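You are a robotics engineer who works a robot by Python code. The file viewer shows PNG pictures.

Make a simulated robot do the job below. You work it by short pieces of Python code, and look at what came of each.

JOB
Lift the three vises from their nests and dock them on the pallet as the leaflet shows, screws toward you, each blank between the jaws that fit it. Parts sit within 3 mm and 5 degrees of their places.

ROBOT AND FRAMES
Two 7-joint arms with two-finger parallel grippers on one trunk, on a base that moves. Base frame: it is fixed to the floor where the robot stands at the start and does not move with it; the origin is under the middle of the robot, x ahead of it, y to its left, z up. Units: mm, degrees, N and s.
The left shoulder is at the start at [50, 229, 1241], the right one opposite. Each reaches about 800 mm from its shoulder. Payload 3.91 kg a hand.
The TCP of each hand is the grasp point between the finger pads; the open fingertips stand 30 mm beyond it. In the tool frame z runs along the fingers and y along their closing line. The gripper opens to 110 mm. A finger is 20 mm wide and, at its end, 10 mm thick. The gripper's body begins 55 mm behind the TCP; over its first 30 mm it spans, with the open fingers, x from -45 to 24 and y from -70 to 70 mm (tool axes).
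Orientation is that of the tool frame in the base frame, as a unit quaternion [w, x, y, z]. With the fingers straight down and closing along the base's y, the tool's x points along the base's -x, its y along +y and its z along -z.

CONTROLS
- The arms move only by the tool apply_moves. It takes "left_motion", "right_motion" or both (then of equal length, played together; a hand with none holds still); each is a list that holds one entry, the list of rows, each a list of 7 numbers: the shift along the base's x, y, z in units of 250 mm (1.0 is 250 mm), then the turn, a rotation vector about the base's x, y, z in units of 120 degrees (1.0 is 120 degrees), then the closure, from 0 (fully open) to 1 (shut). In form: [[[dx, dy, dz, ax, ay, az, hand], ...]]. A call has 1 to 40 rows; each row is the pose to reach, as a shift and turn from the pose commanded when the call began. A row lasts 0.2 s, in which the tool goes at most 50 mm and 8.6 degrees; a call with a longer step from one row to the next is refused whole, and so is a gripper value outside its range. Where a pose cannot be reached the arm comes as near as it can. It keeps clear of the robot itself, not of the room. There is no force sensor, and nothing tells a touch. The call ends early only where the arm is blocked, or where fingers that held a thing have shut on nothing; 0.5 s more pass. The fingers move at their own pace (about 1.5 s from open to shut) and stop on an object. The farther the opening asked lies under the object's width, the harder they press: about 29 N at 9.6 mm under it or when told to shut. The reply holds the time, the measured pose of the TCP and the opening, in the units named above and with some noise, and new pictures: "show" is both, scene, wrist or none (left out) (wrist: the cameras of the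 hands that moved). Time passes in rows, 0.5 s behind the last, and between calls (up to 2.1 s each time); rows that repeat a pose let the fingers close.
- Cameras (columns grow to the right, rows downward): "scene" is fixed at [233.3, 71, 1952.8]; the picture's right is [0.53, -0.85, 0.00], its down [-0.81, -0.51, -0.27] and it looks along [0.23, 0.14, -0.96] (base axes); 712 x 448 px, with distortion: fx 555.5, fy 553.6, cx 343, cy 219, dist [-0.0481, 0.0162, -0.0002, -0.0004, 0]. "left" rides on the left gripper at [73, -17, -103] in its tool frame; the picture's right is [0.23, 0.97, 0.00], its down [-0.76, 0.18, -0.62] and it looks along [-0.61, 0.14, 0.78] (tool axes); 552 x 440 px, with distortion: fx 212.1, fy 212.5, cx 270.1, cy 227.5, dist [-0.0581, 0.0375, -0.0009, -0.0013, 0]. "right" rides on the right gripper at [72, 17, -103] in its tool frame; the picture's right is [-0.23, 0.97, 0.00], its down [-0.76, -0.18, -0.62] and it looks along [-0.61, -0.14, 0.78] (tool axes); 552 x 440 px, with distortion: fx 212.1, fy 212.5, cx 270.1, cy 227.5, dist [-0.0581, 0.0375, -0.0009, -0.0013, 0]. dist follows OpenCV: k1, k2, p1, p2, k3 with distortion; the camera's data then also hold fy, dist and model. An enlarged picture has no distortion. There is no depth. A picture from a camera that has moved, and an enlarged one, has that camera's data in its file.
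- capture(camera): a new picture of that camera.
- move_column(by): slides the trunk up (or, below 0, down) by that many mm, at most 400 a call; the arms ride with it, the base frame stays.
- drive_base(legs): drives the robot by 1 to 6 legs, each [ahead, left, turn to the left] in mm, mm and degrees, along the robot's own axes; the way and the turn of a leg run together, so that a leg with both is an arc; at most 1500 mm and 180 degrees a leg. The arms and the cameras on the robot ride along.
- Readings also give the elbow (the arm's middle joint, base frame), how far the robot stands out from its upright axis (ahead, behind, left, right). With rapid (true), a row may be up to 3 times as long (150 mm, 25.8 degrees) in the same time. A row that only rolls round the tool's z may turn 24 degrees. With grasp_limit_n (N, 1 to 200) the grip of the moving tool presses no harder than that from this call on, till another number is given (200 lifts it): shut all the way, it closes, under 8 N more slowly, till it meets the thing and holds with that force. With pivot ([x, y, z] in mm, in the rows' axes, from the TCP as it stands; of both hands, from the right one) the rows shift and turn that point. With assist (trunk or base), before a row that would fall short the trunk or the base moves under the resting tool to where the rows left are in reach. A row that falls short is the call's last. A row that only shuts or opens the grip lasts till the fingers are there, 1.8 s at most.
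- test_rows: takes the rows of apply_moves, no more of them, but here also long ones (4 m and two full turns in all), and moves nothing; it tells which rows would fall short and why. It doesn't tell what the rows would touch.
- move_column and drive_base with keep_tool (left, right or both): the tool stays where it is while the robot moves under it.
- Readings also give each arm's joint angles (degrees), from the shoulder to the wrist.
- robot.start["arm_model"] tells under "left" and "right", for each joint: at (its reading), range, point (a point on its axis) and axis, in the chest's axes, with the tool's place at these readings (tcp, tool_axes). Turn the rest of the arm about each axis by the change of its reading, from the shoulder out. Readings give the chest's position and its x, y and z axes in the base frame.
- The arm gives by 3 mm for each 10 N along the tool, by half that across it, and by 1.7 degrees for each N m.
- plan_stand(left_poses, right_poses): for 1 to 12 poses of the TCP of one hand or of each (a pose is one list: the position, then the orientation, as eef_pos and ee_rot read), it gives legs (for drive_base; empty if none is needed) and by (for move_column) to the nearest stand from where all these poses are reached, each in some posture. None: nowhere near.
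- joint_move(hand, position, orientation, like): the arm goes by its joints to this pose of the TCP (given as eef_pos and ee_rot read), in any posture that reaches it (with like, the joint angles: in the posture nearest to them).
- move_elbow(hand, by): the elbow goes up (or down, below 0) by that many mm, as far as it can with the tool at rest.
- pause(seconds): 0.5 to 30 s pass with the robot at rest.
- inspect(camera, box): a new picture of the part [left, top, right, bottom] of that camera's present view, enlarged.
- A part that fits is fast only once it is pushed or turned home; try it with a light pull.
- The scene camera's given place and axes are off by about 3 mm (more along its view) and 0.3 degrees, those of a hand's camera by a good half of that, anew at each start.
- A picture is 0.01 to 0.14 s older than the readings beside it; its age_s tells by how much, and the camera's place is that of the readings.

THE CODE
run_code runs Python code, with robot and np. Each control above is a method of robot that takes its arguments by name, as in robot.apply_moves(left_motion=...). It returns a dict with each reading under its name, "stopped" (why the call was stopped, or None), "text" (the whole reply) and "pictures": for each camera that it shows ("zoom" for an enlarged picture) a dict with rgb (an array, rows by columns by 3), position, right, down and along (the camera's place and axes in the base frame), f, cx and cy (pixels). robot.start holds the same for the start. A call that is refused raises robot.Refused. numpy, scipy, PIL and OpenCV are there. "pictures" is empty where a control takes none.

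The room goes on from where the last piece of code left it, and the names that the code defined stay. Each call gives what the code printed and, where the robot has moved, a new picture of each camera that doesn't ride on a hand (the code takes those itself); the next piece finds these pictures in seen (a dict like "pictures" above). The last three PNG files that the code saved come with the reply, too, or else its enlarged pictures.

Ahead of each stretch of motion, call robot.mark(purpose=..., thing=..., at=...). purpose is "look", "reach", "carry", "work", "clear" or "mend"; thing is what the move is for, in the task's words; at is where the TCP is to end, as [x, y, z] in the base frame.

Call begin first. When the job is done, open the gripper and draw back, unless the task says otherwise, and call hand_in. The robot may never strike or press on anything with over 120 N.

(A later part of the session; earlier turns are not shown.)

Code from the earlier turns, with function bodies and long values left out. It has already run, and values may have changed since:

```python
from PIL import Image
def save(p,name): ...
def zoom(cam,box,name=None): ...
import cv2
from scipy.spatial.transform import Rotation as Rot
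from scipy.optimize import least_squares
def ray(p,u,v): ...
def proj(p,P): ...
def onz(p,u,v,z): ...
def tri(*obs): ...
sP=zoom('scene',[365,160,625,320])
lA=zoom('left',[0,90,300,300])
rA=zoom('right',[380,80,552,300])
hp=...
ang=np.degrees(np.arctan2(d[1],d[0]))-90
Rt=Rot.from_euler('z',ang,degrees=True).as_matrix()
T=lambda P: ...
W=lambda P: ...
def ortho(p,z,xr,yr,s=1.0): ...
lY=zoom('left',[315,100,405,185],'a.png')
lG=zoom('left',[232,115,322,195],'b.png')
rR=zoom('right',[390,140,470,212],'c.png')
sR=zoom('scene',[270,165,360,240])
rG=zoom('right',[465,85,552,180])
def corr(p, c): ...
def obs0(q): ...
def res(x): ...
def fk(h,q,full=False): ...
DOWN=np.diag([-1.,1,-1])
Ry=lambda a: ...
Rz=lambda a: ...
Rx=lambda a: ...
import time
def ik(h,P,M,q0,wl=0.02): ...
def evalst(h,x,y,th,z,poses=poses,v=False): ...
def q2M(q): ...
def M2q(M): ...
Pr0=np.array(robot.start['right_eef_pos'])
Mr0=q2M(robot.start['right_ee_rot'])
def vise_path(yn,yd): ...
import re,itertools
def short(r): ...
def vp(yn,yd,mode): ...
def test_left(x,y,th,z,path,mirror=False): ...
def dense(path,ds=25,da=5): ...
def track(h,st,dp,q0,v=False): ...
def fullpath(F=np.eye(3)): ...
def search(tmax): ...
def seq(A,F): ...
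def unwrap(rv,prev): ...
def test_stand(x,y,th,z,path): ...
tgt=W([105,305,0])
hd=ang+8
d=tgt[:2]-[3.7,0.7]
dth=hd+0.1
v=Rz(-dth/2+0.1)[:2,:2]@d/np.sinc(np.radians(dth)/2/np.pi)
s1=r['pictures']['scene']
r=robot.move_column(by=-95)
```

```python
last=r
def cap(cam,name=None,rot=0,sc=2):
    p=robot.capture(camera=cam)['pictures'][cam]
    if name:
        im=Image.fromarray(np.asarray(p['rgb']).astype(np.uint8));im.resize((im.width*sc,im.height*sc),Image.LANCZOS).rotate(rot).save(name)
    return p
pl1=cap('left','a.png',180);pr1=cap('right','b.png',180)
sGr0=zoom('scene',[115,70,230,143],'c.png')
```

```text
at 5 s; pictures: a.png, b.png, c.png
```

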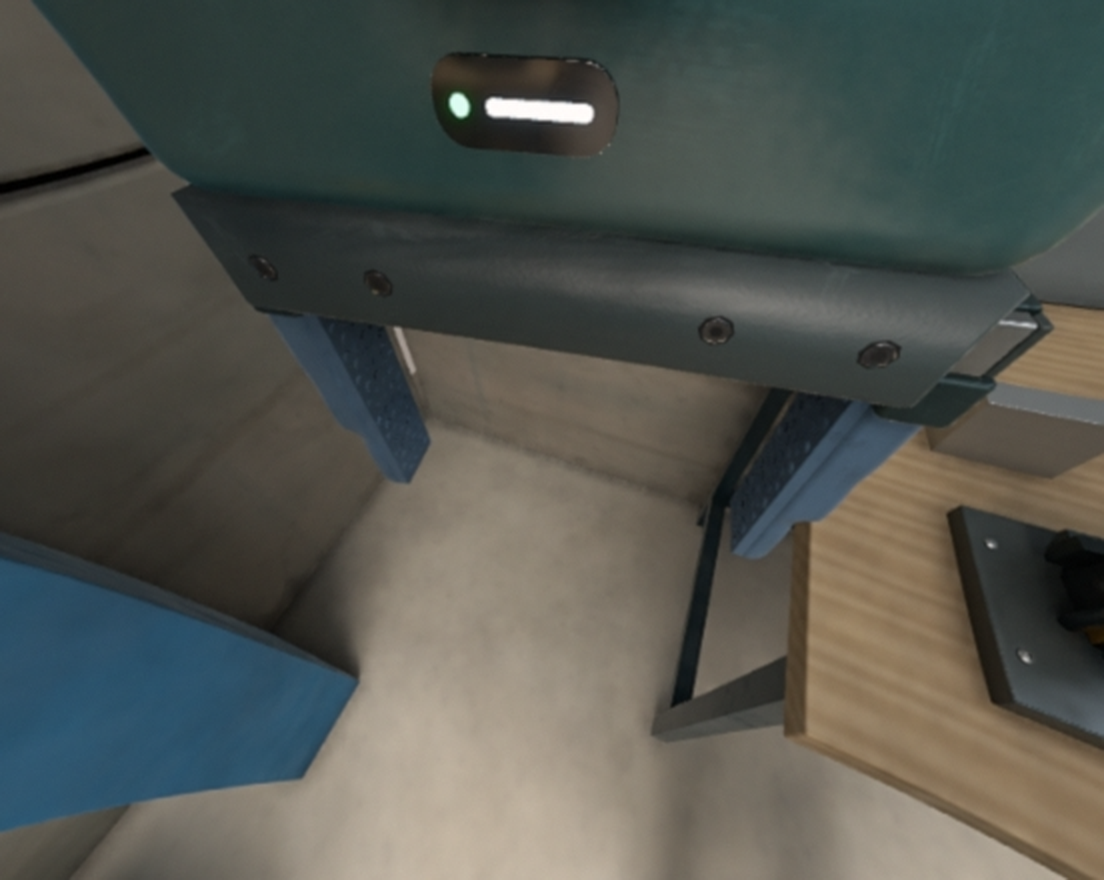

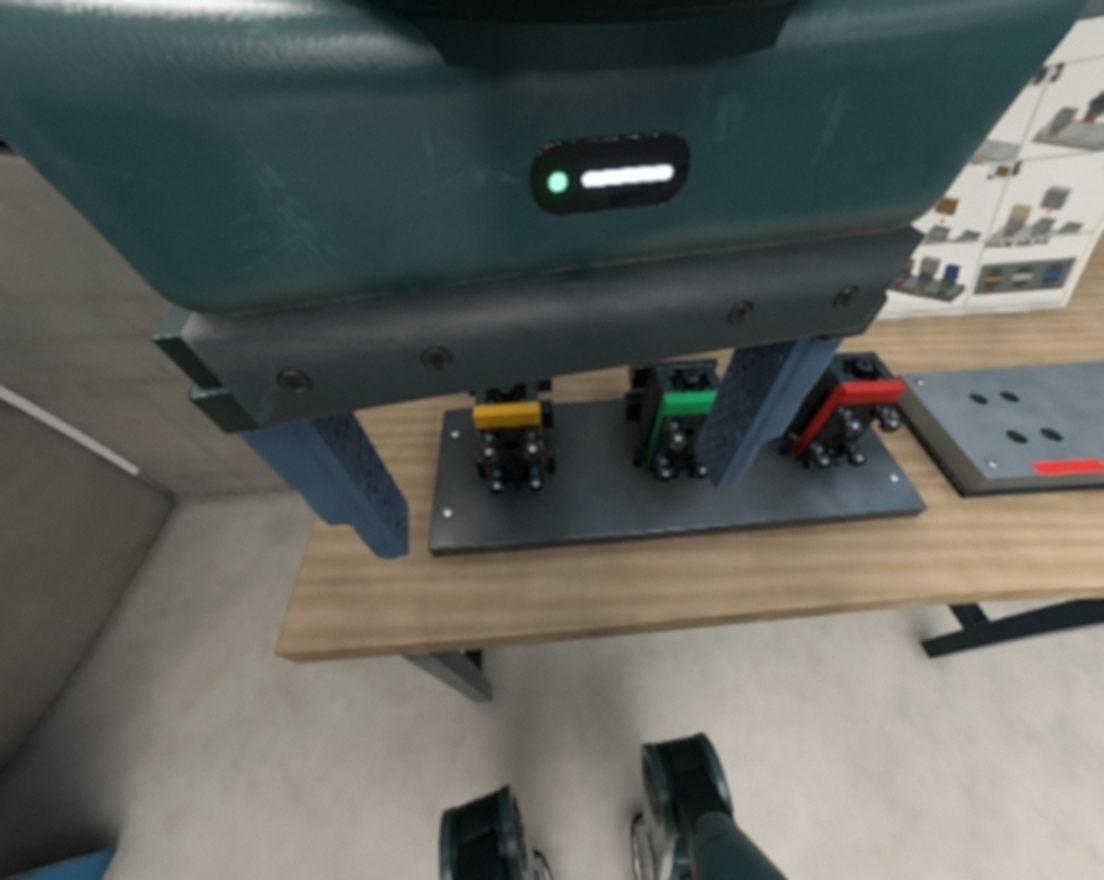

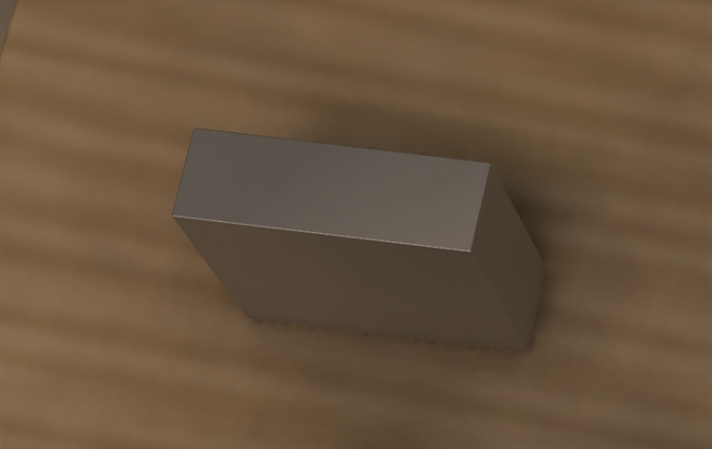

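```python
from scipy.interpolate import PchipInterpolator
A=28
FF=Rz(180);Mp=Ry(A)@DOWN@FF; Md=Ry(A-90)@DOWN@FF
def meas(r=None,h='right'):
    r=r or last
    return T(r[h+'_eef_pos']),Rt.T@q2M(r[h+'_ee_rot'])
CMD={'right':list(meas())+[0.0],'left':list(meas(h='left'))+[0.0]}
def plan(path,h='right',v=42,w=7.4,nmin=2,g=None,grange=(0,1),hold=0,ramp=3):
    # path: waypoints (P,M) in table axes; smooth curve, eased at both ends
    P0_,M0_,g0=CMD[h];X=[np.zeros(6)];prev=np.zeros(3)
    for P,M in path:
        prev=unwrap(Rot.from_matrix(M@M0_.T).as_rotvec(degrees=True),prev);X.append(np.r_[np.array(P)-P0_,prev])
    X=np.array(X);cost=lambda D:np.maximum(np.maximum(np.linalg.norm(D[:,:3],axis=1)/v,np.linalg.norm(D[:,3:],axis=1)/w),1e-6)
    s=np.r_[0,np.cumsum(cost(np.diff(X,axis=0)))];Y=PchipInterpolator(s,X)(np.linspace(0,s[-1],600))
    s2=np.r_[0,np.cumsum(cost(np.diff(Y,axis=0)))];n=nmin
    while True:
        k=np.arange(n);sp=np.minimum(1,np.minimum(k+1,n-k)/ramp)
        if sp.sum()>=s2[-1]: break
        n+=1
    ss=np.cumsum(sp)/sp.sum()*s2[-1];Z=np.array([np.interp(ss,s2,Y[:,i]) for i in range(6)]).T
    g1=g0 if g is None else g
    G=g0+(g1-g0)*np.clip((np.arange(1,n+1)/n-grange[0])/(grange[1]-grange[0]),0,1)
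    rows=np.c_[W(Z[:,:3])/250,W(Z[:,3:])/120,G].tolist()
    return rows+[rows[-1]]*hold,g1
def report(h='right'):
    P,M=meas(h=h);print('t',last['clock'],'stop',last['stopped'],'P',P,'err',P-CMD[h][0],Rot.from_matrix(M@CMD[h][1].T).as_rotvec(degrees=True),'w',last[h+'_width'],'q',np.round(last[h+'_joint angles']),'elbow',T(last[h+'_elbow']).round())
def go(path,h='right',test=False,kw={},**k):
    global last
    rows,g1=plan(path,h,**k)
    t=robot.test_rows(**{h+'_motion':[rows]})['text']
    if test or 'every row' not in t:
        print(len(rows),t)
        if test: return
        raise RuntimeError('not in reach')
    last=robot.apply_moves(**{h+'_motion':[rows]},**kw)
    CMD[h]=[np.array(path[-1][0],float),path[-1][1],g1];report(h)
    if last['stopped']: print(last['text']);raise RuntimeError('stopped')
def grip(g,h='right',n=1,**kw):
    global last
    last=robot.apply_moves(**{h+'_motion':[[[0,0,0,0,0,0,g]]*n]},**kw);CMD[h][2]=g;report(h)
def mark(p,t,P): robot.mark(purpose=p,thing=t,at=W(P).round(1).tolist())
mark('reach','red vise',[555,86,947])
go([([490,200,1095],Ry(8)@Rz(-90)@DOWN),([560,86,1020],Mp)],w=8,g=1-90/110)
hv=cap('right','a.png',0)
```

```text
t 10.9 stop None P [ 562.08   86.44 1018.9 ] err [ 2.08  0.44 -1.1 ] [0.09 0.11 0.21] w 89.0 q [ 106.   51. -106.   88.  -60.  108.   46.] elbow [ 419. -106. 1197.]
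at 11 s; pictures: scene, a.png
```

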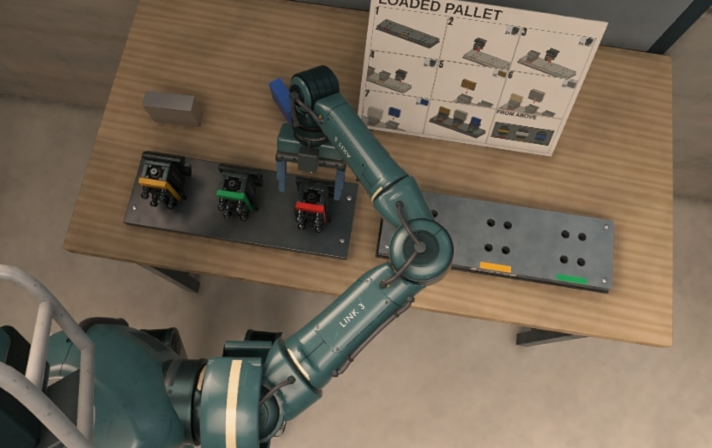

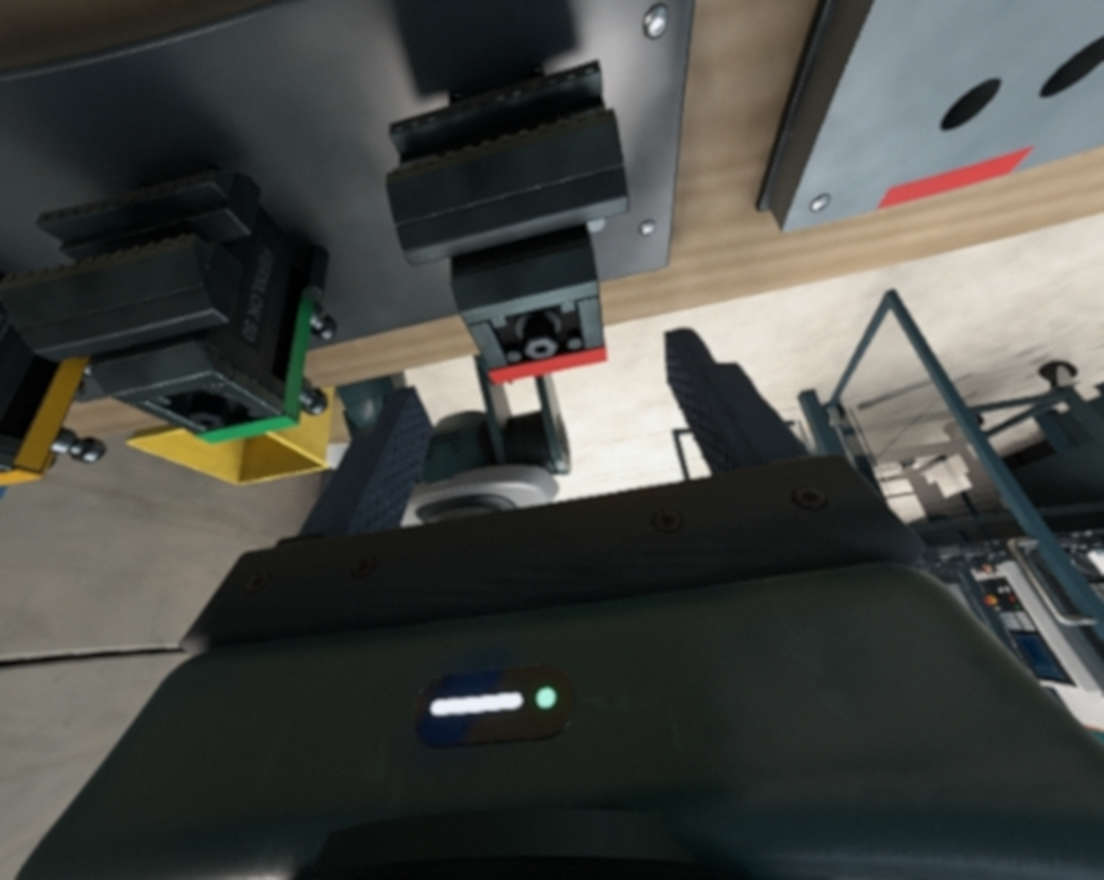

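```python
def box(u0,u1,v0,v1,w0,w1):
    c=np.array(list(itertools.product((u0,u1),(v0,v1),(w0,w1))),float)
    return [(c[i],c[j]) for i in range(8) for j in range(i) if bin(i^j).count('1')==1]
def gam(a,g=0.6): return (255*(np.asarray(a)/255.)**g).astype(np.uint8)
def zavg(cam,b,n=4):
    ps=[robot.inspect(camera=cam,box=b)['pictures']['zoom'] for i in range(n)]
    p=dict(ps[-1]);p['rgb']=np.mean([q['rgb'] for q in ps],0);return p
def over(p,edges,name,sc=2,g=0.6,col=(0,255,255)):
    im=cv2.resize(gam(p['rgb'],g),None,fx=sc,fy=sc,interpolation=cv2.INTER_CUBIC)
    for a,b in edges:
        uv=(proj(p,W(np.linspace(a,b,8)))+.5)*sc-.5
        if np.abs(uv).max()<5000: cv2.polylines(im,[(uv*16).astype(np.int32)],False,col,1,cv2.LINE_AA,4)
    Image.fromarray(im).save(name)
def tf(edges,P,M=np.eye(3)): return [(M@a+P,M@b+P) for a,b in edges]
hR=zavg('right',[170,15,340,205]);over(hR,[],'a.png')
hG=zavg('right',[0,70,190,235]);over(hG,[],'b.png')
E=box(0,9.5,-25.5,25.5,0,98)+box(9.5,55.4,-24,24,10,88)+box(55.4,63.4,-38.4,38.4,55,82)
over(hR,tf(E,[521.8,85.7,871.5]),'c.png')
P,M=meas();print(M.T@(T(hR['position'])-P))
```

```text
[  72.34   17.85 -104.54]
at 11 s; pictures: a.png, b.png, c.png
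```

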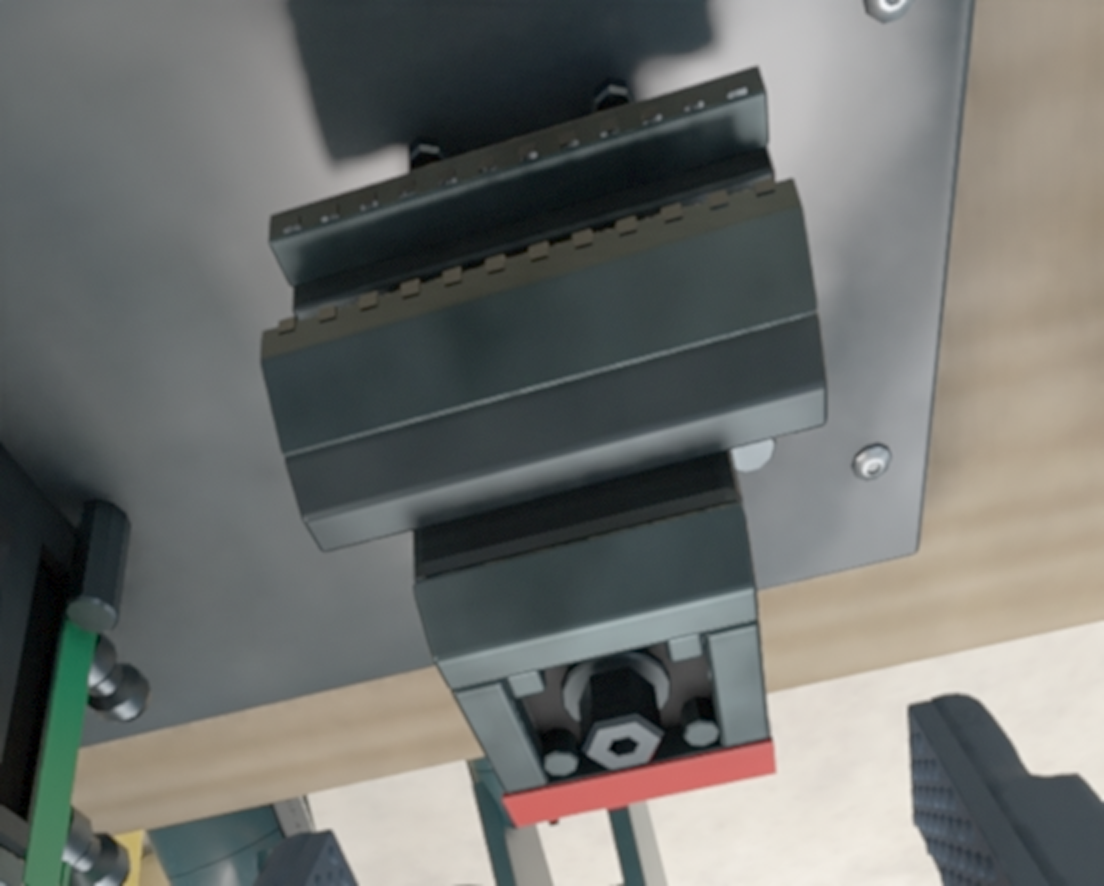

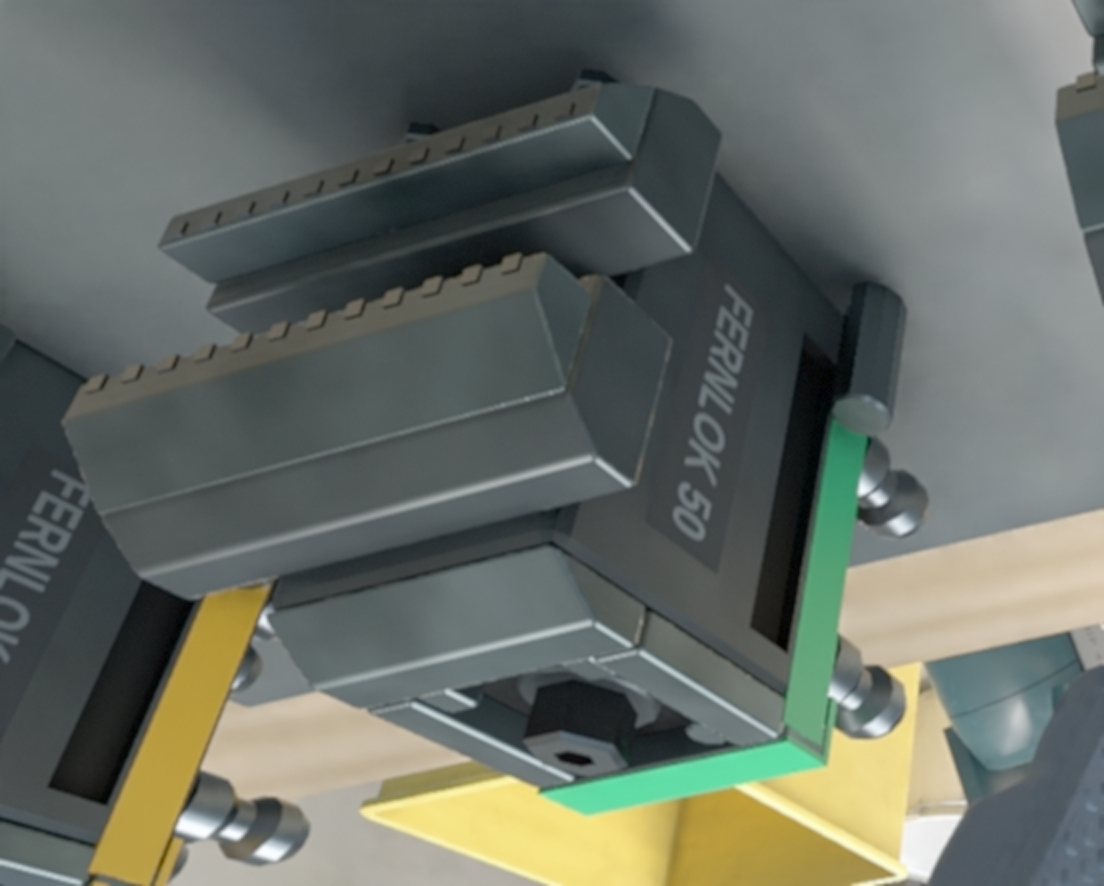

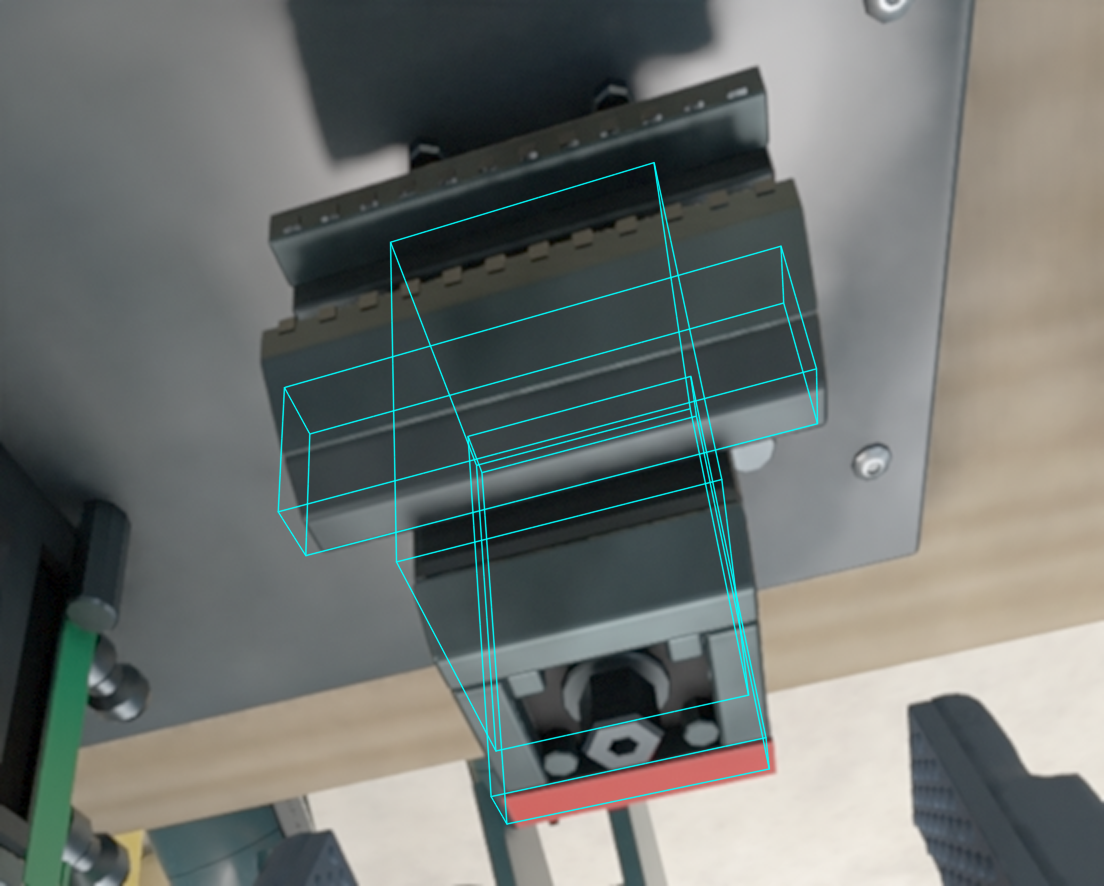

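```python
PR={}
def par(n,v,s): PR[n]=[np.atleast_1d(np.array(v,float)),np.atleast_1d(np.array(v,float)),np.broadcast_to(np.array(s,float),np.atleast_1d(v).shape)]
for k,v in dict(bw=25.5,bt=9.5,L=49,j0=55,j1=62,js=68,jt=76,jw=38.4,su=24,sl=55,st=23,ww=24,ub=54,uc=46,Lb=38,Le=48,e=4,o=23,c=14,t1=5,hx=26,hy=17,gR=10,gG=12,gY=15,zn=920,zp=881,px=551,py=-284,pa=0).items(): par(k,v,10)
par('pp',150,0.3);par('hx',26,.2);par('hy',17,.2)
par('cs',np.zeros(6),[3,3,5,.3,.3,.3]);par('cl',np.zeros(6),[1.8,1.8,2.5,.2,.2,.2]);par('cr',np.zeros(6),[1.8,1.8,2.5,.2,.2,.2])
for n,y in dict(R=86,G=236,Y=386).items(): par('n'+n,[522,y,0],[10,10,2])
class G_: pass
def Gv():
    g=G_()
    for k,v in PR.items(): setattr(g,k,v[0][0] if len(v[0])==1 else v[0])
    return g
OBS=[]
def nestF(n): return lambda g:(np.r_[getattr(g,'n'+n)[:2],g.zn],cv2.Rodrigues(np.radians([0,0,getattr(g,'n'+n)[2]]))[0])
palF=lambda g:(np.array([g.px,g.py,g.zp]),cv2.Rodrigues(np.radians([0,0,g.pa]))[0])
def addobs(cam,view,p,F,txt,sc=1,gap='gR',sig=1.0):
    uv=[];ex=[]
    for it in txt.split(';'):
        if not it.strip(): continue
        a,b=it.split(':');uv.append([(float(x)+.5)/sc-.5 for x in a.split(',')]);ex.append('('+re.sub(r'\bg\b',gap,b.strip())+')')
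    if view and view not in PR: par(view,np.zeros(6),[.4,.4,.4,.1,.1,.1])
    OBS.append((cam,view,{k:v for k,v in p.items() if k!='rgb'},F,np.array(uv),compile('['+','.join(ex)+']','','eval'),sig,ex))
def cc(p,cam,view=None,g=None):
    g=g or Gv();return corr(p,getattr(g,cam)+(getattr(g,view) if view else 0))
def ores(o,g):
    cam,view,p,F,uv,code,sig,ex=o;P,M=F(g);X=np.array(eval(code,{},g.__dict__))@M.T+P
    return proj(cc(p,cam,view,g),W(X))-uv
def solve(free=None,v=True):
    ks=free or list(PR);ix=np.cumsum([0]+[len(PR[k][0]) for k in ks])
    def f(x):
        for k,a,b in zip(ks,ix,ix[1:]): PR[k][0]=x[a:b].copy()
        g=Gv()
        return np.concatenate([ores(o,g).ravel()/o[6] for o in OBS]+[(PR[k][0]-PR[k][1])/PR[k][2] for k in ks])
    s=least_squares(f,np.concatenate([PR[k][0] for k in ks]),loss='soft_l1',f_scale=2,max_nfev=25,x_scale='jac');f(s.x)
    sd=np.sqrt(np.diag(np.linalg.inv(s.jac.T@s.jac)));g=Gv()
    global SD;SD={k:sd[a:b] for k,a,b in zip(ks,ix,ix[1:])}
    if v:
        print(' '.join(f'{k}={PR[k][0][0]:.2f}' for k in ks if len(PR[k][0])==1))
        for k in ks:
            if len(PR[k][0])>1: print(k,PR[k][0],'+-',SD[k])
    print('rms',[round(float(np.sqrt((ores(o,g)**2).mean())),1) for o in OBS])
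    for i,o in enumerate(OBS):
        for e,rr in zip(o[7],ores(o,g)):
            if np.linalg.norm(rr)>3.5*o[6]: print('  outlier',i,e,rr)
addobs('cs',None,sR,nestF('R'),'246,222:bt,bw,L;410,246:bt,-bw,L;243,249:0,bw,L;405,276:0,-bw,L;338,184:su,0,sl;239,93:j0,jw,g+o;481,128:j0,-jw,g+o')
addobs('cl','vl0',lY,nestF('Y'),'227,210:0,-bw,L;405,183:0,bw,L;226,245:bt,-bw,L;401,216:bt,bw,L;149,139:0,-bw,-L;315,285:su,0,sl;170,376:j0,-jw,g+o;403,338:j0,jw,g+o;149,349:j0,-jw,g-e;117,293:j0,-jw,-g-o;132,318:j0,-jw,-g+e;237,108:-st,-hy,hx;354,88:-st,hy,hx;190,74:-st,-hy,-hx;293,56:-st,hy,-hx',gap='gY',sig=1.5)
addobs('cl','vl0',lG,nestF('G'),'161,229:0,-bw,L;333,201:0,bw,L;165,262:bt,-bw,L;336,235:bt,bw,L;259,303:su,0,sl;160,387:j0,-jw,g+o;390,351:j0,jw,g+o;177,121:-st,-hy,hx;291,100:-st,hy,hx;183,75:-st,-hy,-hx;285,57:-st,hy,-hx',gap='gG',sig=1.5)
addobs('cr','vr0',rG,nestF('G'),'456,247:0,-bw,L;452,270:bt,-bw,L;223,181:0,-bw,-L;309,351:j0,-jw,g-e;371,376:j0,-jw,g+o;218,315:j0,-jw,-g-o;267,335:j0,-jw,-g+e;419,154:-st,-hy,hx;291,125:-st,-hy,-hx;401,65:-st,hy,-hx',gap='gG',sig=1.5)
addobs('cr','vr0',rR,nestF('R'),'258,303:0,-bw,L;455,210:0,bw,L;263,327:bt,-bw,L;455,236:bt,bw,L;98,177:0,-bw,-L;379,328:su,0,sl;227,197:-st,-hy,hx;352,134:-st,hy,hx;137,134:-st,-hy,-hx;248,75:-st,hy,-hx;223,417:j0,-jw,g+o;485,300:j0,jw,g+o',sig=1.5)
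HE=[f'{sx}*hx,{k}*pp+{sy}*hy,0' for k in (1,0,-1) for sx in(-1,1) for sy in (1,-1)]
ht=lambda l:';'.join(f'{u},{v}:{e}' for (u,v),e in zip(l,HE))
addobs('cs',None,sP,palF,ht(hp),sig=.6)
addobs('cl','vl0',lA,palF,ht([(191,174),(164,178),(219,214),(193,217),(75,194),(50,198),(110,232),(86,235)]))
addobs('cr','vr0',rA,palF,ht([(104,263),(80,276),(122,290),(98,302)]))
addobs('cr','vr1',hR,nestF('R'),'263,332:jt,jw,g;793,180:jt,-jw,g;263,361:jt,jw,g+t1;801,208:jt,-jw,g+t1;286,457:js,jw,g+c;816,313:js,-jw,g+c;305,521:j1,jw,g+o;826,387:j1,-jw,g+o;323,550:j0,jw,g+o;826,423:j0,-jw,g+o;271,216:jt,jw,-g-t1;757,67:jt,-jw,-g-t1;271,242:jt,jw,-g;765,94:jt,-jw,-g;294,287:js,jw,-g;768,147:js,-jw,-g;503,796:bt,bw,L;772,741:bt,-bw,L;515,826:0,bw,L;775,771:0,-bw,L;623,746:su,0,sl;416,580:ub,ww,Lb;741,501:ub,-ww,Lb;437,661:uc,ww,Le;753,588:uc,-ww,Le',sc=2)
addobs('cr','vr1',hG,nestF('G'),'596,115:jt,-jw,-g;160,245:jt,jw,-g;631,160:js,-jw,-g;630,189:js,-jw,-g+e;691,252:j0,-jw,-g+e;722,134:j0,-jw,-g-o;603,84:jt,-jw,-g-t1;208,306:js,jw,-g+e;546,254:jt,-jw,g;538,288:jt,-jw,g+t1;563,391:js,-jw,g+c;594,457:j1,-jw,g+o;633,486:j0,-jw,g+o;671,339:j0,-jw,g-e;606,276:js,-jw,g-e;63,422:jt,jw,g+t1;141,575:j1,jw,g+o;787,738:bt,-bw,L;826,764:0,-bw,L;540,793:bt,bw,L;585,813:0,bw,L;553,545:ub,-ww,Lb;594,622:uc,-ww,Le',sc=2,gap='gG')
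t0=time.time();solve();print(time.time()-t0)
hP=zavg('right',[440,0,552,110]);over(hP,[],'a.png')
sN2=zavg('scene',[260,140,380,240]);over(sN2,[],'b.png')
sN3=zavg('scene',[125,140,275,235]);over(sN3,[],'c.png')
```

```text
bw=25.42 bt=9.35 L=50.51 j0=55.91 j1=61.47 js=67.56 jt=74.67 jw=38.10 su=24.05 sl=56.48 st=22.59 ww=24.23 ub=54.01 uc=45.71 Lb=42.65 Le=50.54 e=5.01 o=22.90 c=17.00 t1=6.46 hx=25.97 hy=17.04 gR=11.04 gG=14.63 gY=17.47 zn=919.88 zp=881.24 px=551.98 py=-284.71 pa=-0.12 pp=149.93
cs [-1.4  -0.5   4.2  -0.12 -0.07  0.1 ] +- [2.45 2.52 2.36 0.14 0.14 0.15]
cl [ 0.14 -0.41  3.42 -0.01  0.02  0.03] +- [1.15 1.36 1.55 0.15 0.14 0.13]
cr [-0.98  0.96 -3.49  0.03  0.02 -0.08] +- [0.81 1.33 1.19 0.11 0.12 0.1 ]
nR [523.15  84.8   -0.2 ] +- [0.7  0.63 0.16]
nG [523.45 234.86  -0.23] +- [0.86 0.98 0.16]
nY [523.91 384.67  -0.13] +- [1.09 1.45 0.25]
vl0 [ 0.01 -0.02  0.07 -0.    0.01  0.01] +- [0.39 0.4  0.4  0.09 0.09 0.09]
vr0 [-0.02  0.22 -0.22 -0.07  0.03  0.  ] +- [0.4  0.41 0.41 0.09 0.09 0.08]
vr1 [-0.02 -0.17  0.14  0.08 -0.03 -0.02] +- [0.4  0.4  0.4  0.1  0.09 0.08]
rms [1.6, 2.0, 1.0, 2.0, 2.2, 0.2, 0.4, 0.3, 0.6, 1.1]
  outlier 0 (j0,-jw,gR+o) [-4.52  1.48]
  outlier 1 (0,-bw,-L) [-2.55 -6.97]
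  outlier 3 (0,-bw,-L) [-4.22 -4.85]
  outlier 4 (0,-bw,-L) [-4.46 -6.36]
1.1953692436218262
at 11 s; pictures: a.png, b.png, c.png
```

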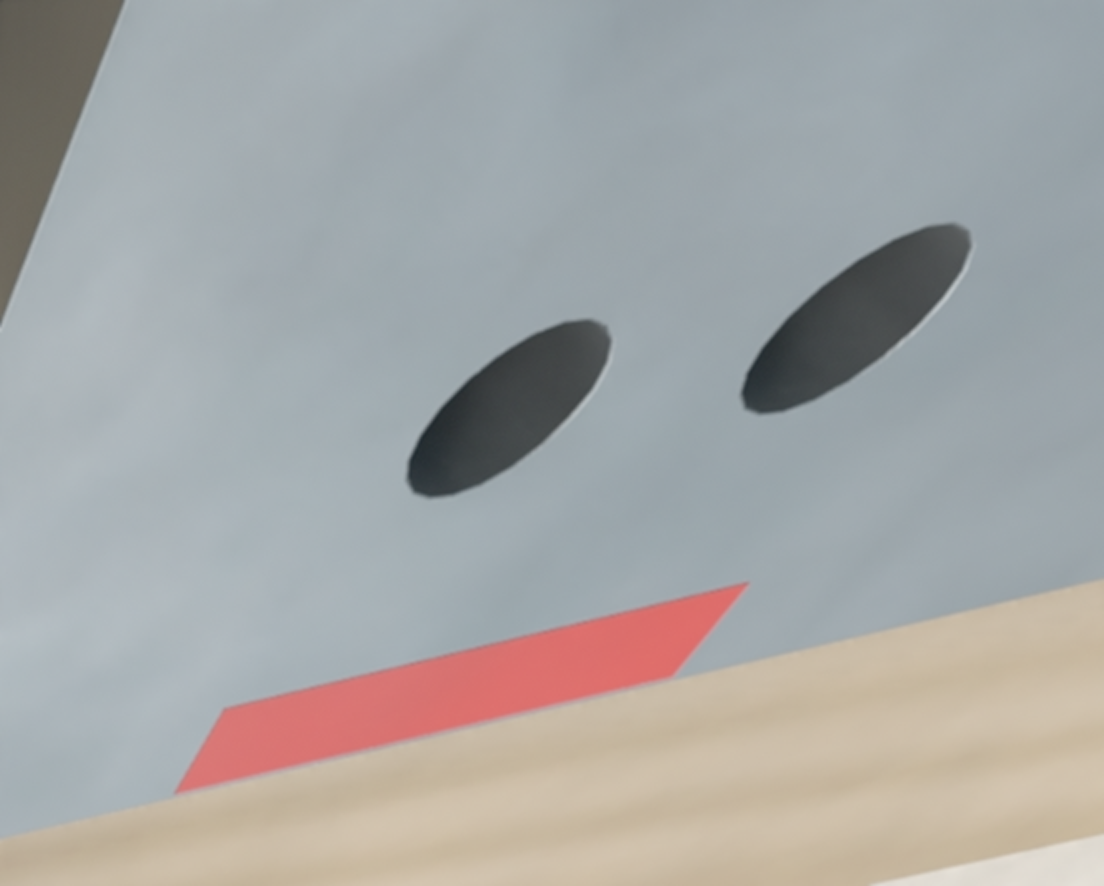

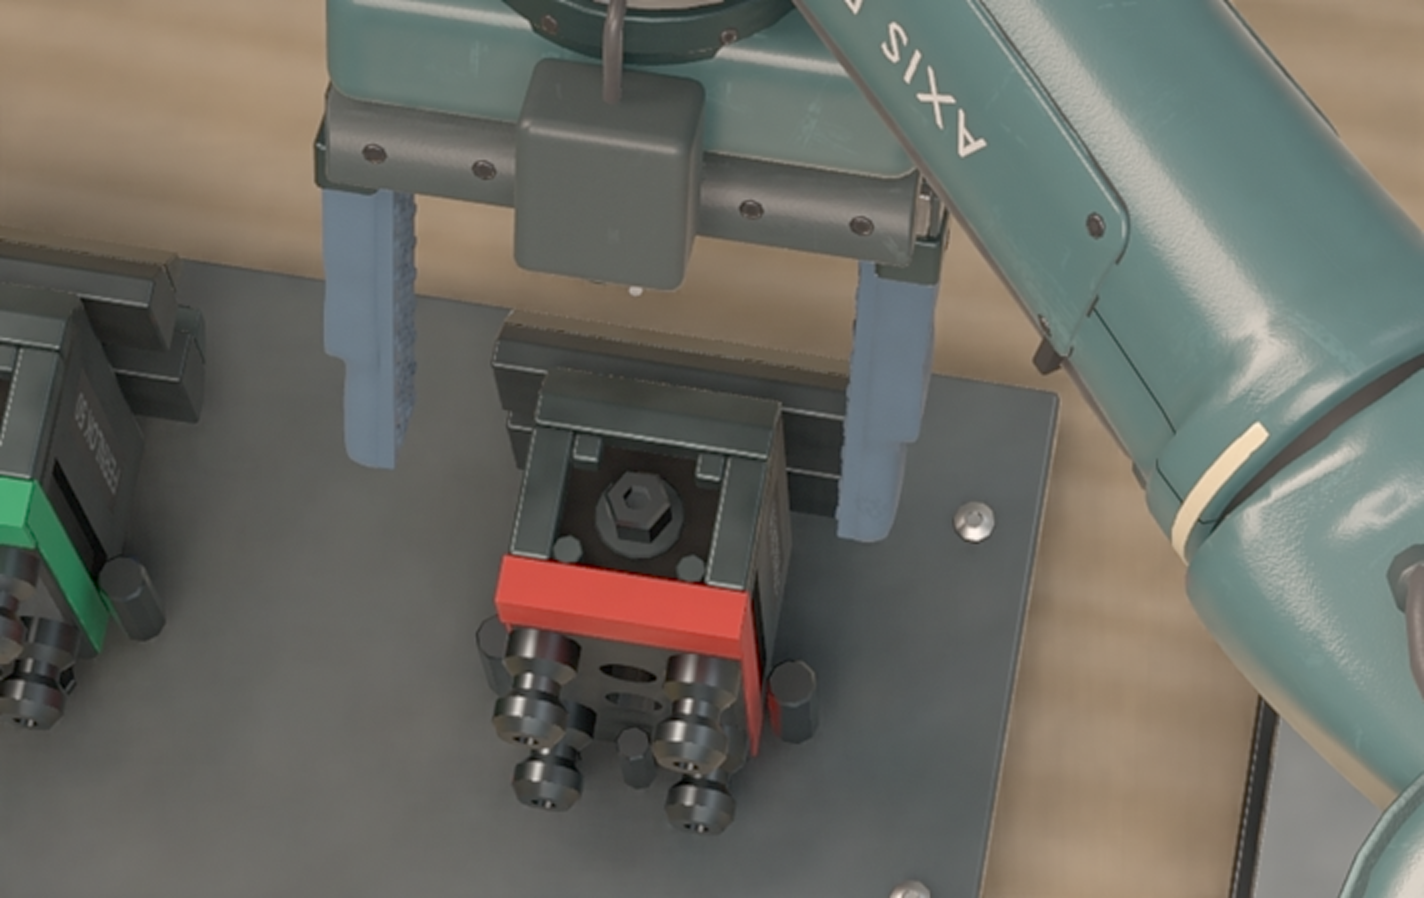

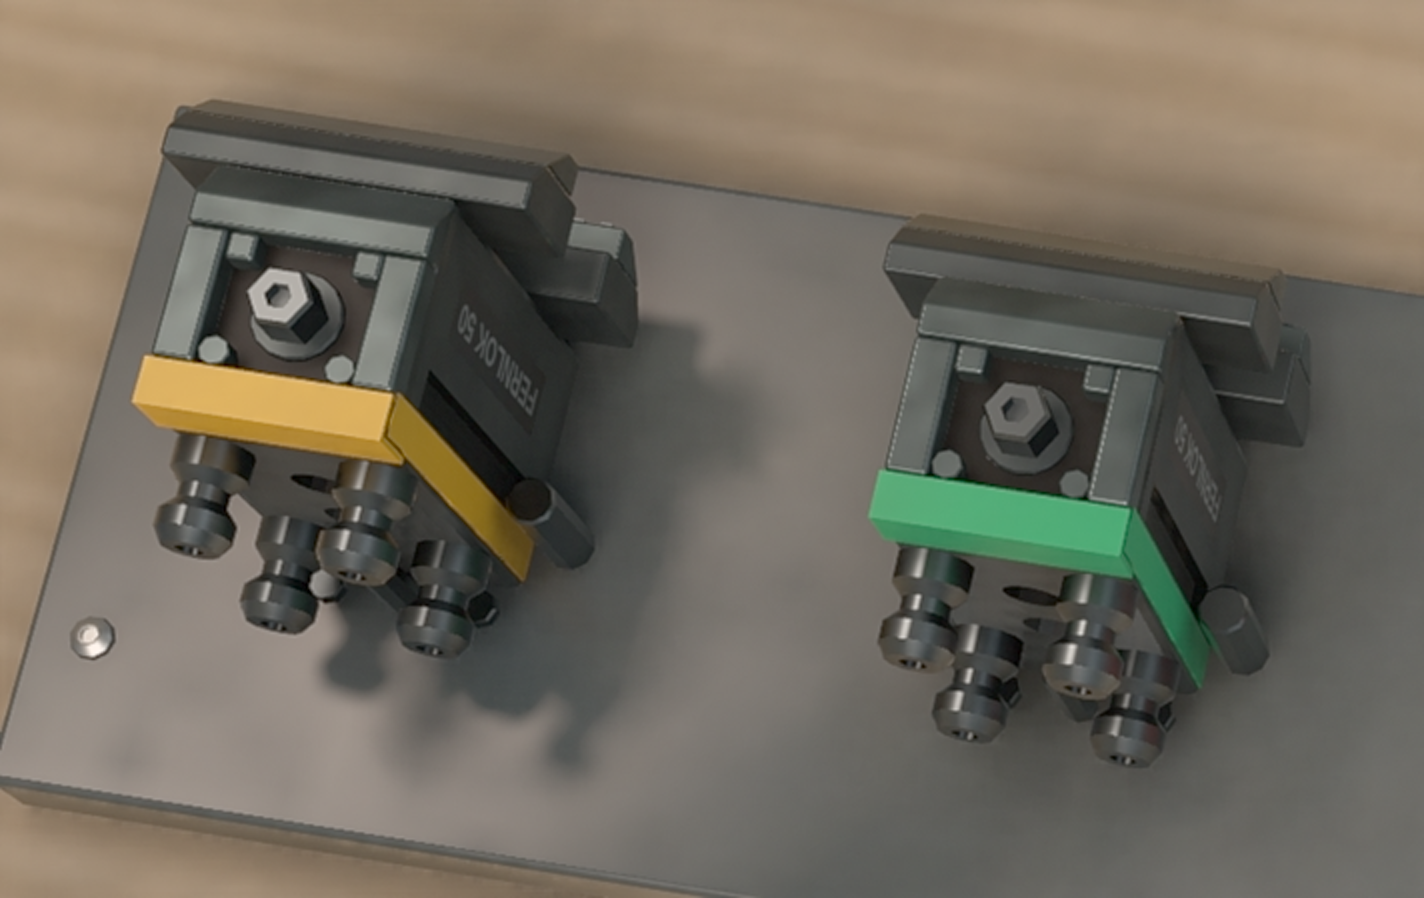

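```python
par('L2',46,10);par('so',0,5);par('sx0',-66,10);par('sx1',-55,10);par('sw',30,5)
for i,o in enumerate(OBS):
    ex=[e.replace(',-L)',',-L2)') for e in o[7]];ex=[e[:-1]+'+so)' if e.startswith('(-st') else e for e in ex]
    OBS[i]=o[:5]+(compile('['+','.join(ex)+']','','eval'),o[6],ex)
addobs('cs',None,sN3,nestF('Y'),'144,355:bt,bw,L;396,393:bt,-bw,L;132,402:0,bw,L;384,440:0,-bw,L;277,296:su,0,sl;163,153:j0,jw,g+o;526,208:j0,-jw,g+o;532,182:j1,-jw,g+o;563,254:j0,-jw,g-e;598,303:j0,-jw,-g+e;630,347:j0,-jw,-g-o;523,581:0,-bw,-L2;193,551:-st,hy,hx+so;354,576:-st,-hy,hx+so;277,627:-st,hy,-hx+so;434,652:-st,-hy,-hx+so',sc=2,gap='gY')
addobs('cs',None,sN3,nestF('G'),'878,469:bt,bw,L;1131,508:bt,-bw,L;869,516:0,bw,L;1122,556:0,-bw,L;1015,410:su,0,sl;884,267:j0,jw,g+o;1252,324:j0,-jw,g+o;1274,371:j0,-jw,g-e;1303,446:j0,-jw,-g-o;1200,686:0,-bw,-L2;913,663:-st,hy,hx+so;1078,690:-st,-hy,hx+so;968,736:-st,hy,-hx+so;1126,762:-st,-hy,-hx+so',sc=2,gap='gG')
addobs('cs',None,sN2,nestF('R'),'503,555:bt,bw,L;749,593:bt,-bw,L;496,602:0,bw,L;741,639:0,-bw,L;638,500:su,0,sl;685,765:-st,-hy,hx+so;545,804:-st,hy,-hx+so;699,828:-st,-hy,-hx+so',sc=2)
addobs('cr','vr1',hP,palF,'509,408:-hx,pp+hy,0;856,318:-hx,pp-hy,0;223,708:sx1,pp+sw,0;750,581:sx1,pp-sw,0;174,794:sx0,pp+sw,0;675,675:sx0,pp-sw,0',sc=2)
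addobs('cs',None,sP,palF,'108,251:sx1,pp+sw,0;189,263:sx1,pp-sw,0;106,265:sx0,pp+sw,0;187,278:sx0,pp-sw,0;313,283:sx1,sw,0;396,295:sx1,-sw,0;311,298:sx0,sw,0;395,311:sx0,-sw,0;521,316:sx1,sw-pp,0;605,329:sx1,-sw-pp,0;520,331:sx0,sw-pp,0;604,345:sx0,-sw-pp,0')
solve()
P,M=meas();w=last['right_width']/2
Ef=tf(box(-10,10,w,w+10,-55,30)+box(-10,10,-w-10,-w,-55,30),P,M)
over(cc(sN2,'cs'),Ef,'a.png');over(cc(hv,'cr'),Ef,'b.png')
```

```text
bw=25.59 bt=9.59 L=51.10 j0=55.95 j1=61.55 js=67.53 jt=74.64 jw=38.15 su=24.22 sl=57.02 st=22.52 ww=24.26 ub=53.99 uc=45.69 Lb=42.80 Le=50.72 e=4.85 o=23.15 c=17.12 t1=6.52 hx=25.95 hy=17.02 gR=11.05 gG=14.58 gY=17.79 zn=919.50 zp=880.63 px=552.69 py=-284.67 pa=-0.07 pp=149.93 L2=44.96 so=0.66 sx0=-69.08 sx1=-57.28 sw=30.05
cs [-1.74 -0.18  4.82 -0.1  -0.06  0.05] +- [1.57 1.9  2.02 0.1  0.09 0.12]
cl [ 0.15 -0.21  2.8   0.01  0.11 -0.02] +- [0.94 1.31 1.32 0.14 0.12 0.13]
cr [-1.11  0.84 -3.41  0.02  0.02 -0.07] +- [0.72 1.28 1.13 0.1  0.12 0.1 ]
nR [522.96  85.14  -0.19] +- [0.67 0.58 0.15]
nG [523.29 235.43  -0.15] +- [0.82 0.81 0.15]
nY [523.34 385.41   0.27] +- [1.06 1.1  0.19]
vl0 [ 0.01 -0.01  0.06  0.    0.03 -0.  ] +- [0.39 0.4  0.4  0.09 0.09 0.09]
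vr0 [-0.03  0.23 -0.23 -0.03  0.1   0.03] +- [0.4  0.41 0.41 0.09 0.09 0.08]
vr1 [-0.03 -0.19  0.15  0.03 -0.09 -0.05] +- [0.4  0.4  0.4  0.09 0.09 0.08]
rms [1.7, 1.4, 1.1, 1.8, 1.5, 0.3, 0.4, 0.2, 0.6, 1.1, 0.8, 0.8, 0.6, 0.5, 0.5]
  outlier 0 (j0,-jw,gR+o) [-4.87  2.04]
at 11 s; pictures: a.png, b.png
```

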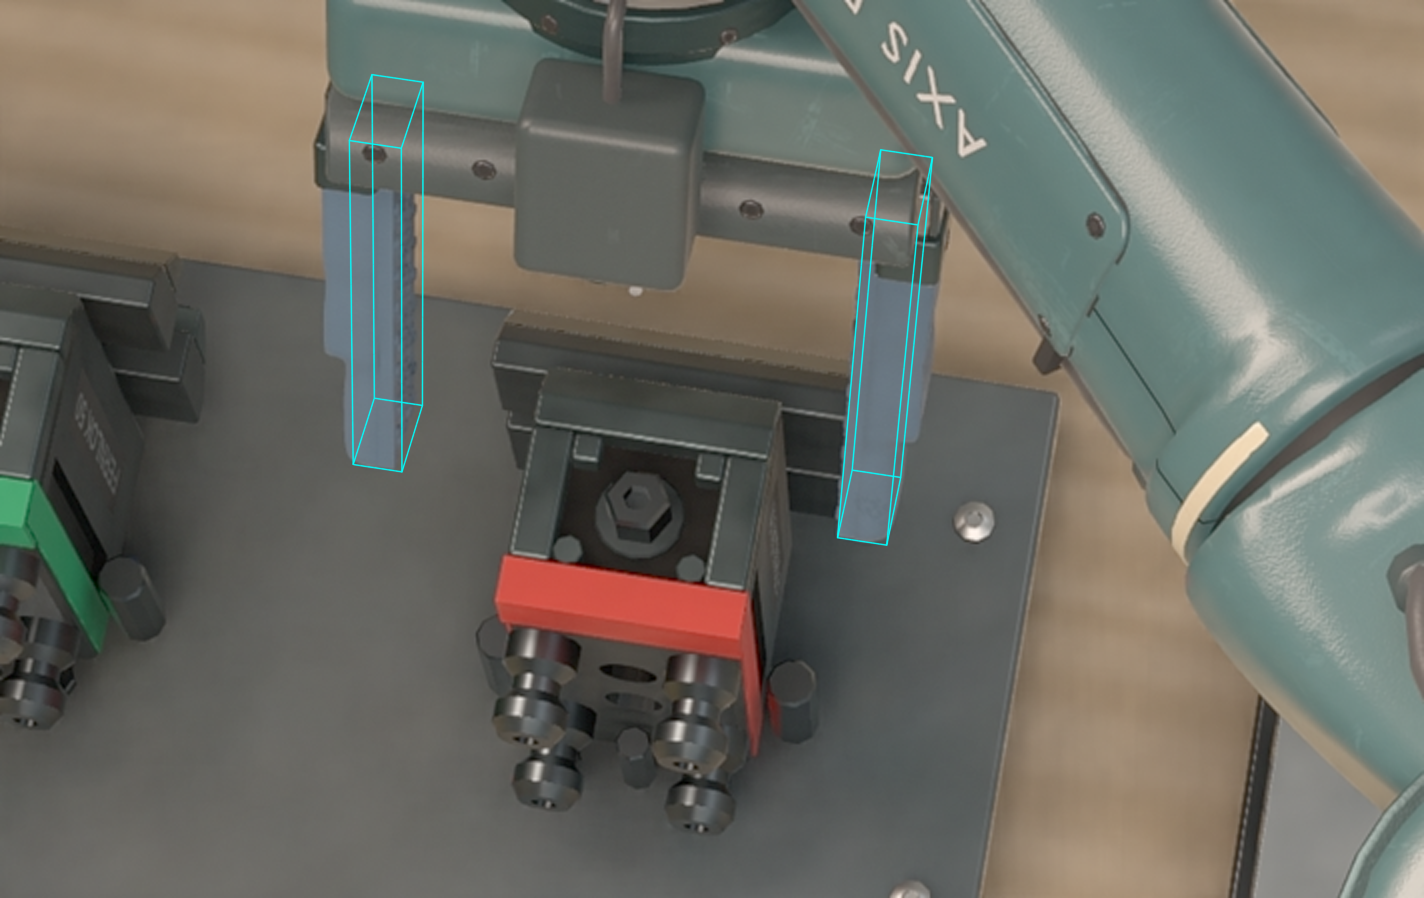

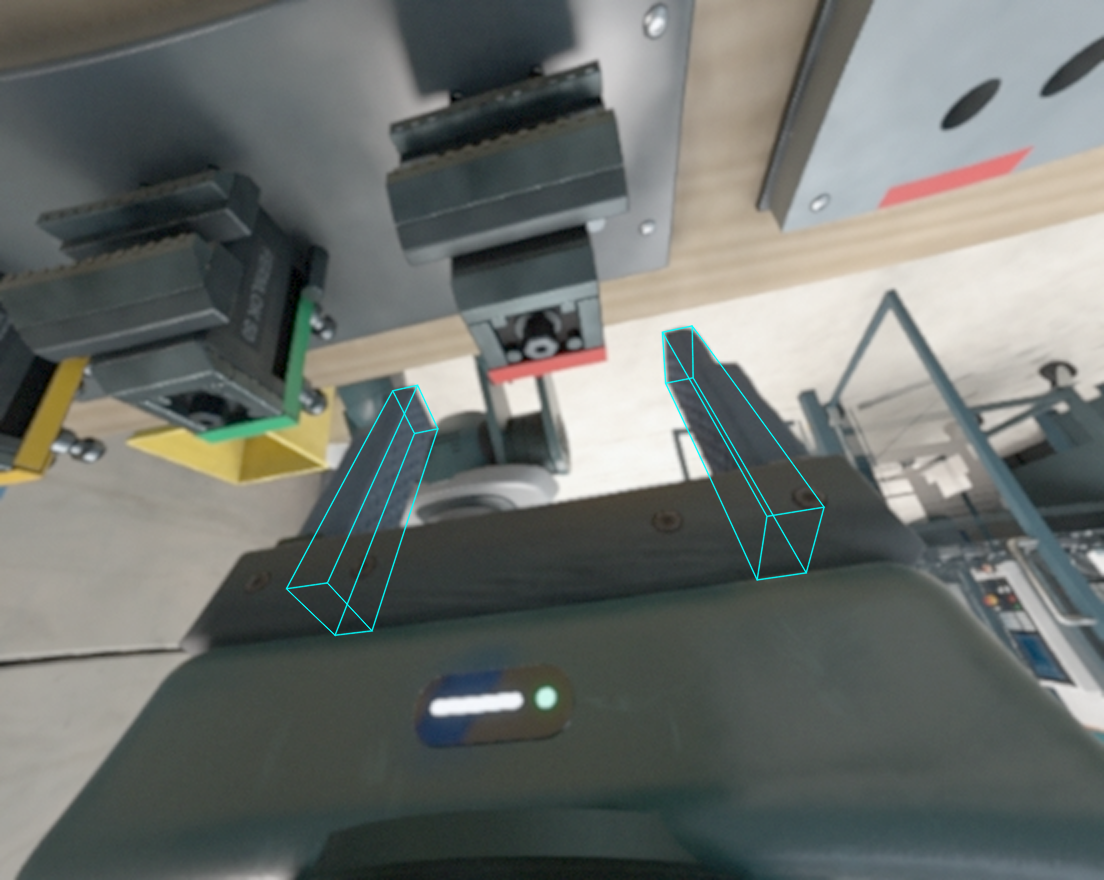

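```python
def rebase(h='right',k=1.0):
    P,M=meas(h=h);CMD[h][0]=CMD[h][0]+k*(P-CMD[h][0]);CMD[h][1]=Rot.from_rotvec(k*Rot.from_matrix(M@CMD[h][1].T).as_rotvec()).as_matrix()@CMD[h][1]
rebase()
g=Gv();Pg=np.array([g.nR[0]+34,g.nR[1]-0.3,g.zn+21.5])
mark('reach','red vise',Pg)
go([(Pg,Rz(-0.1)@Mp)],v=20)
p=cap('right');over(p,[],'a.png')
over(zavg('scene',[260,150,380,240]),[],'b.png')
```

```text
t 12.5 stop None P [555.27  84.22 940.8 ] err [-1.69 -0.62 -0.2 ] [-0.05  0.11 -0.26] w 89.0 q [  98.   52. -109.   89.  -65.   98.   44.] elbow [ 421. -109. 1172.]
at 13 s; pictures: scene, a.png, b.png
```

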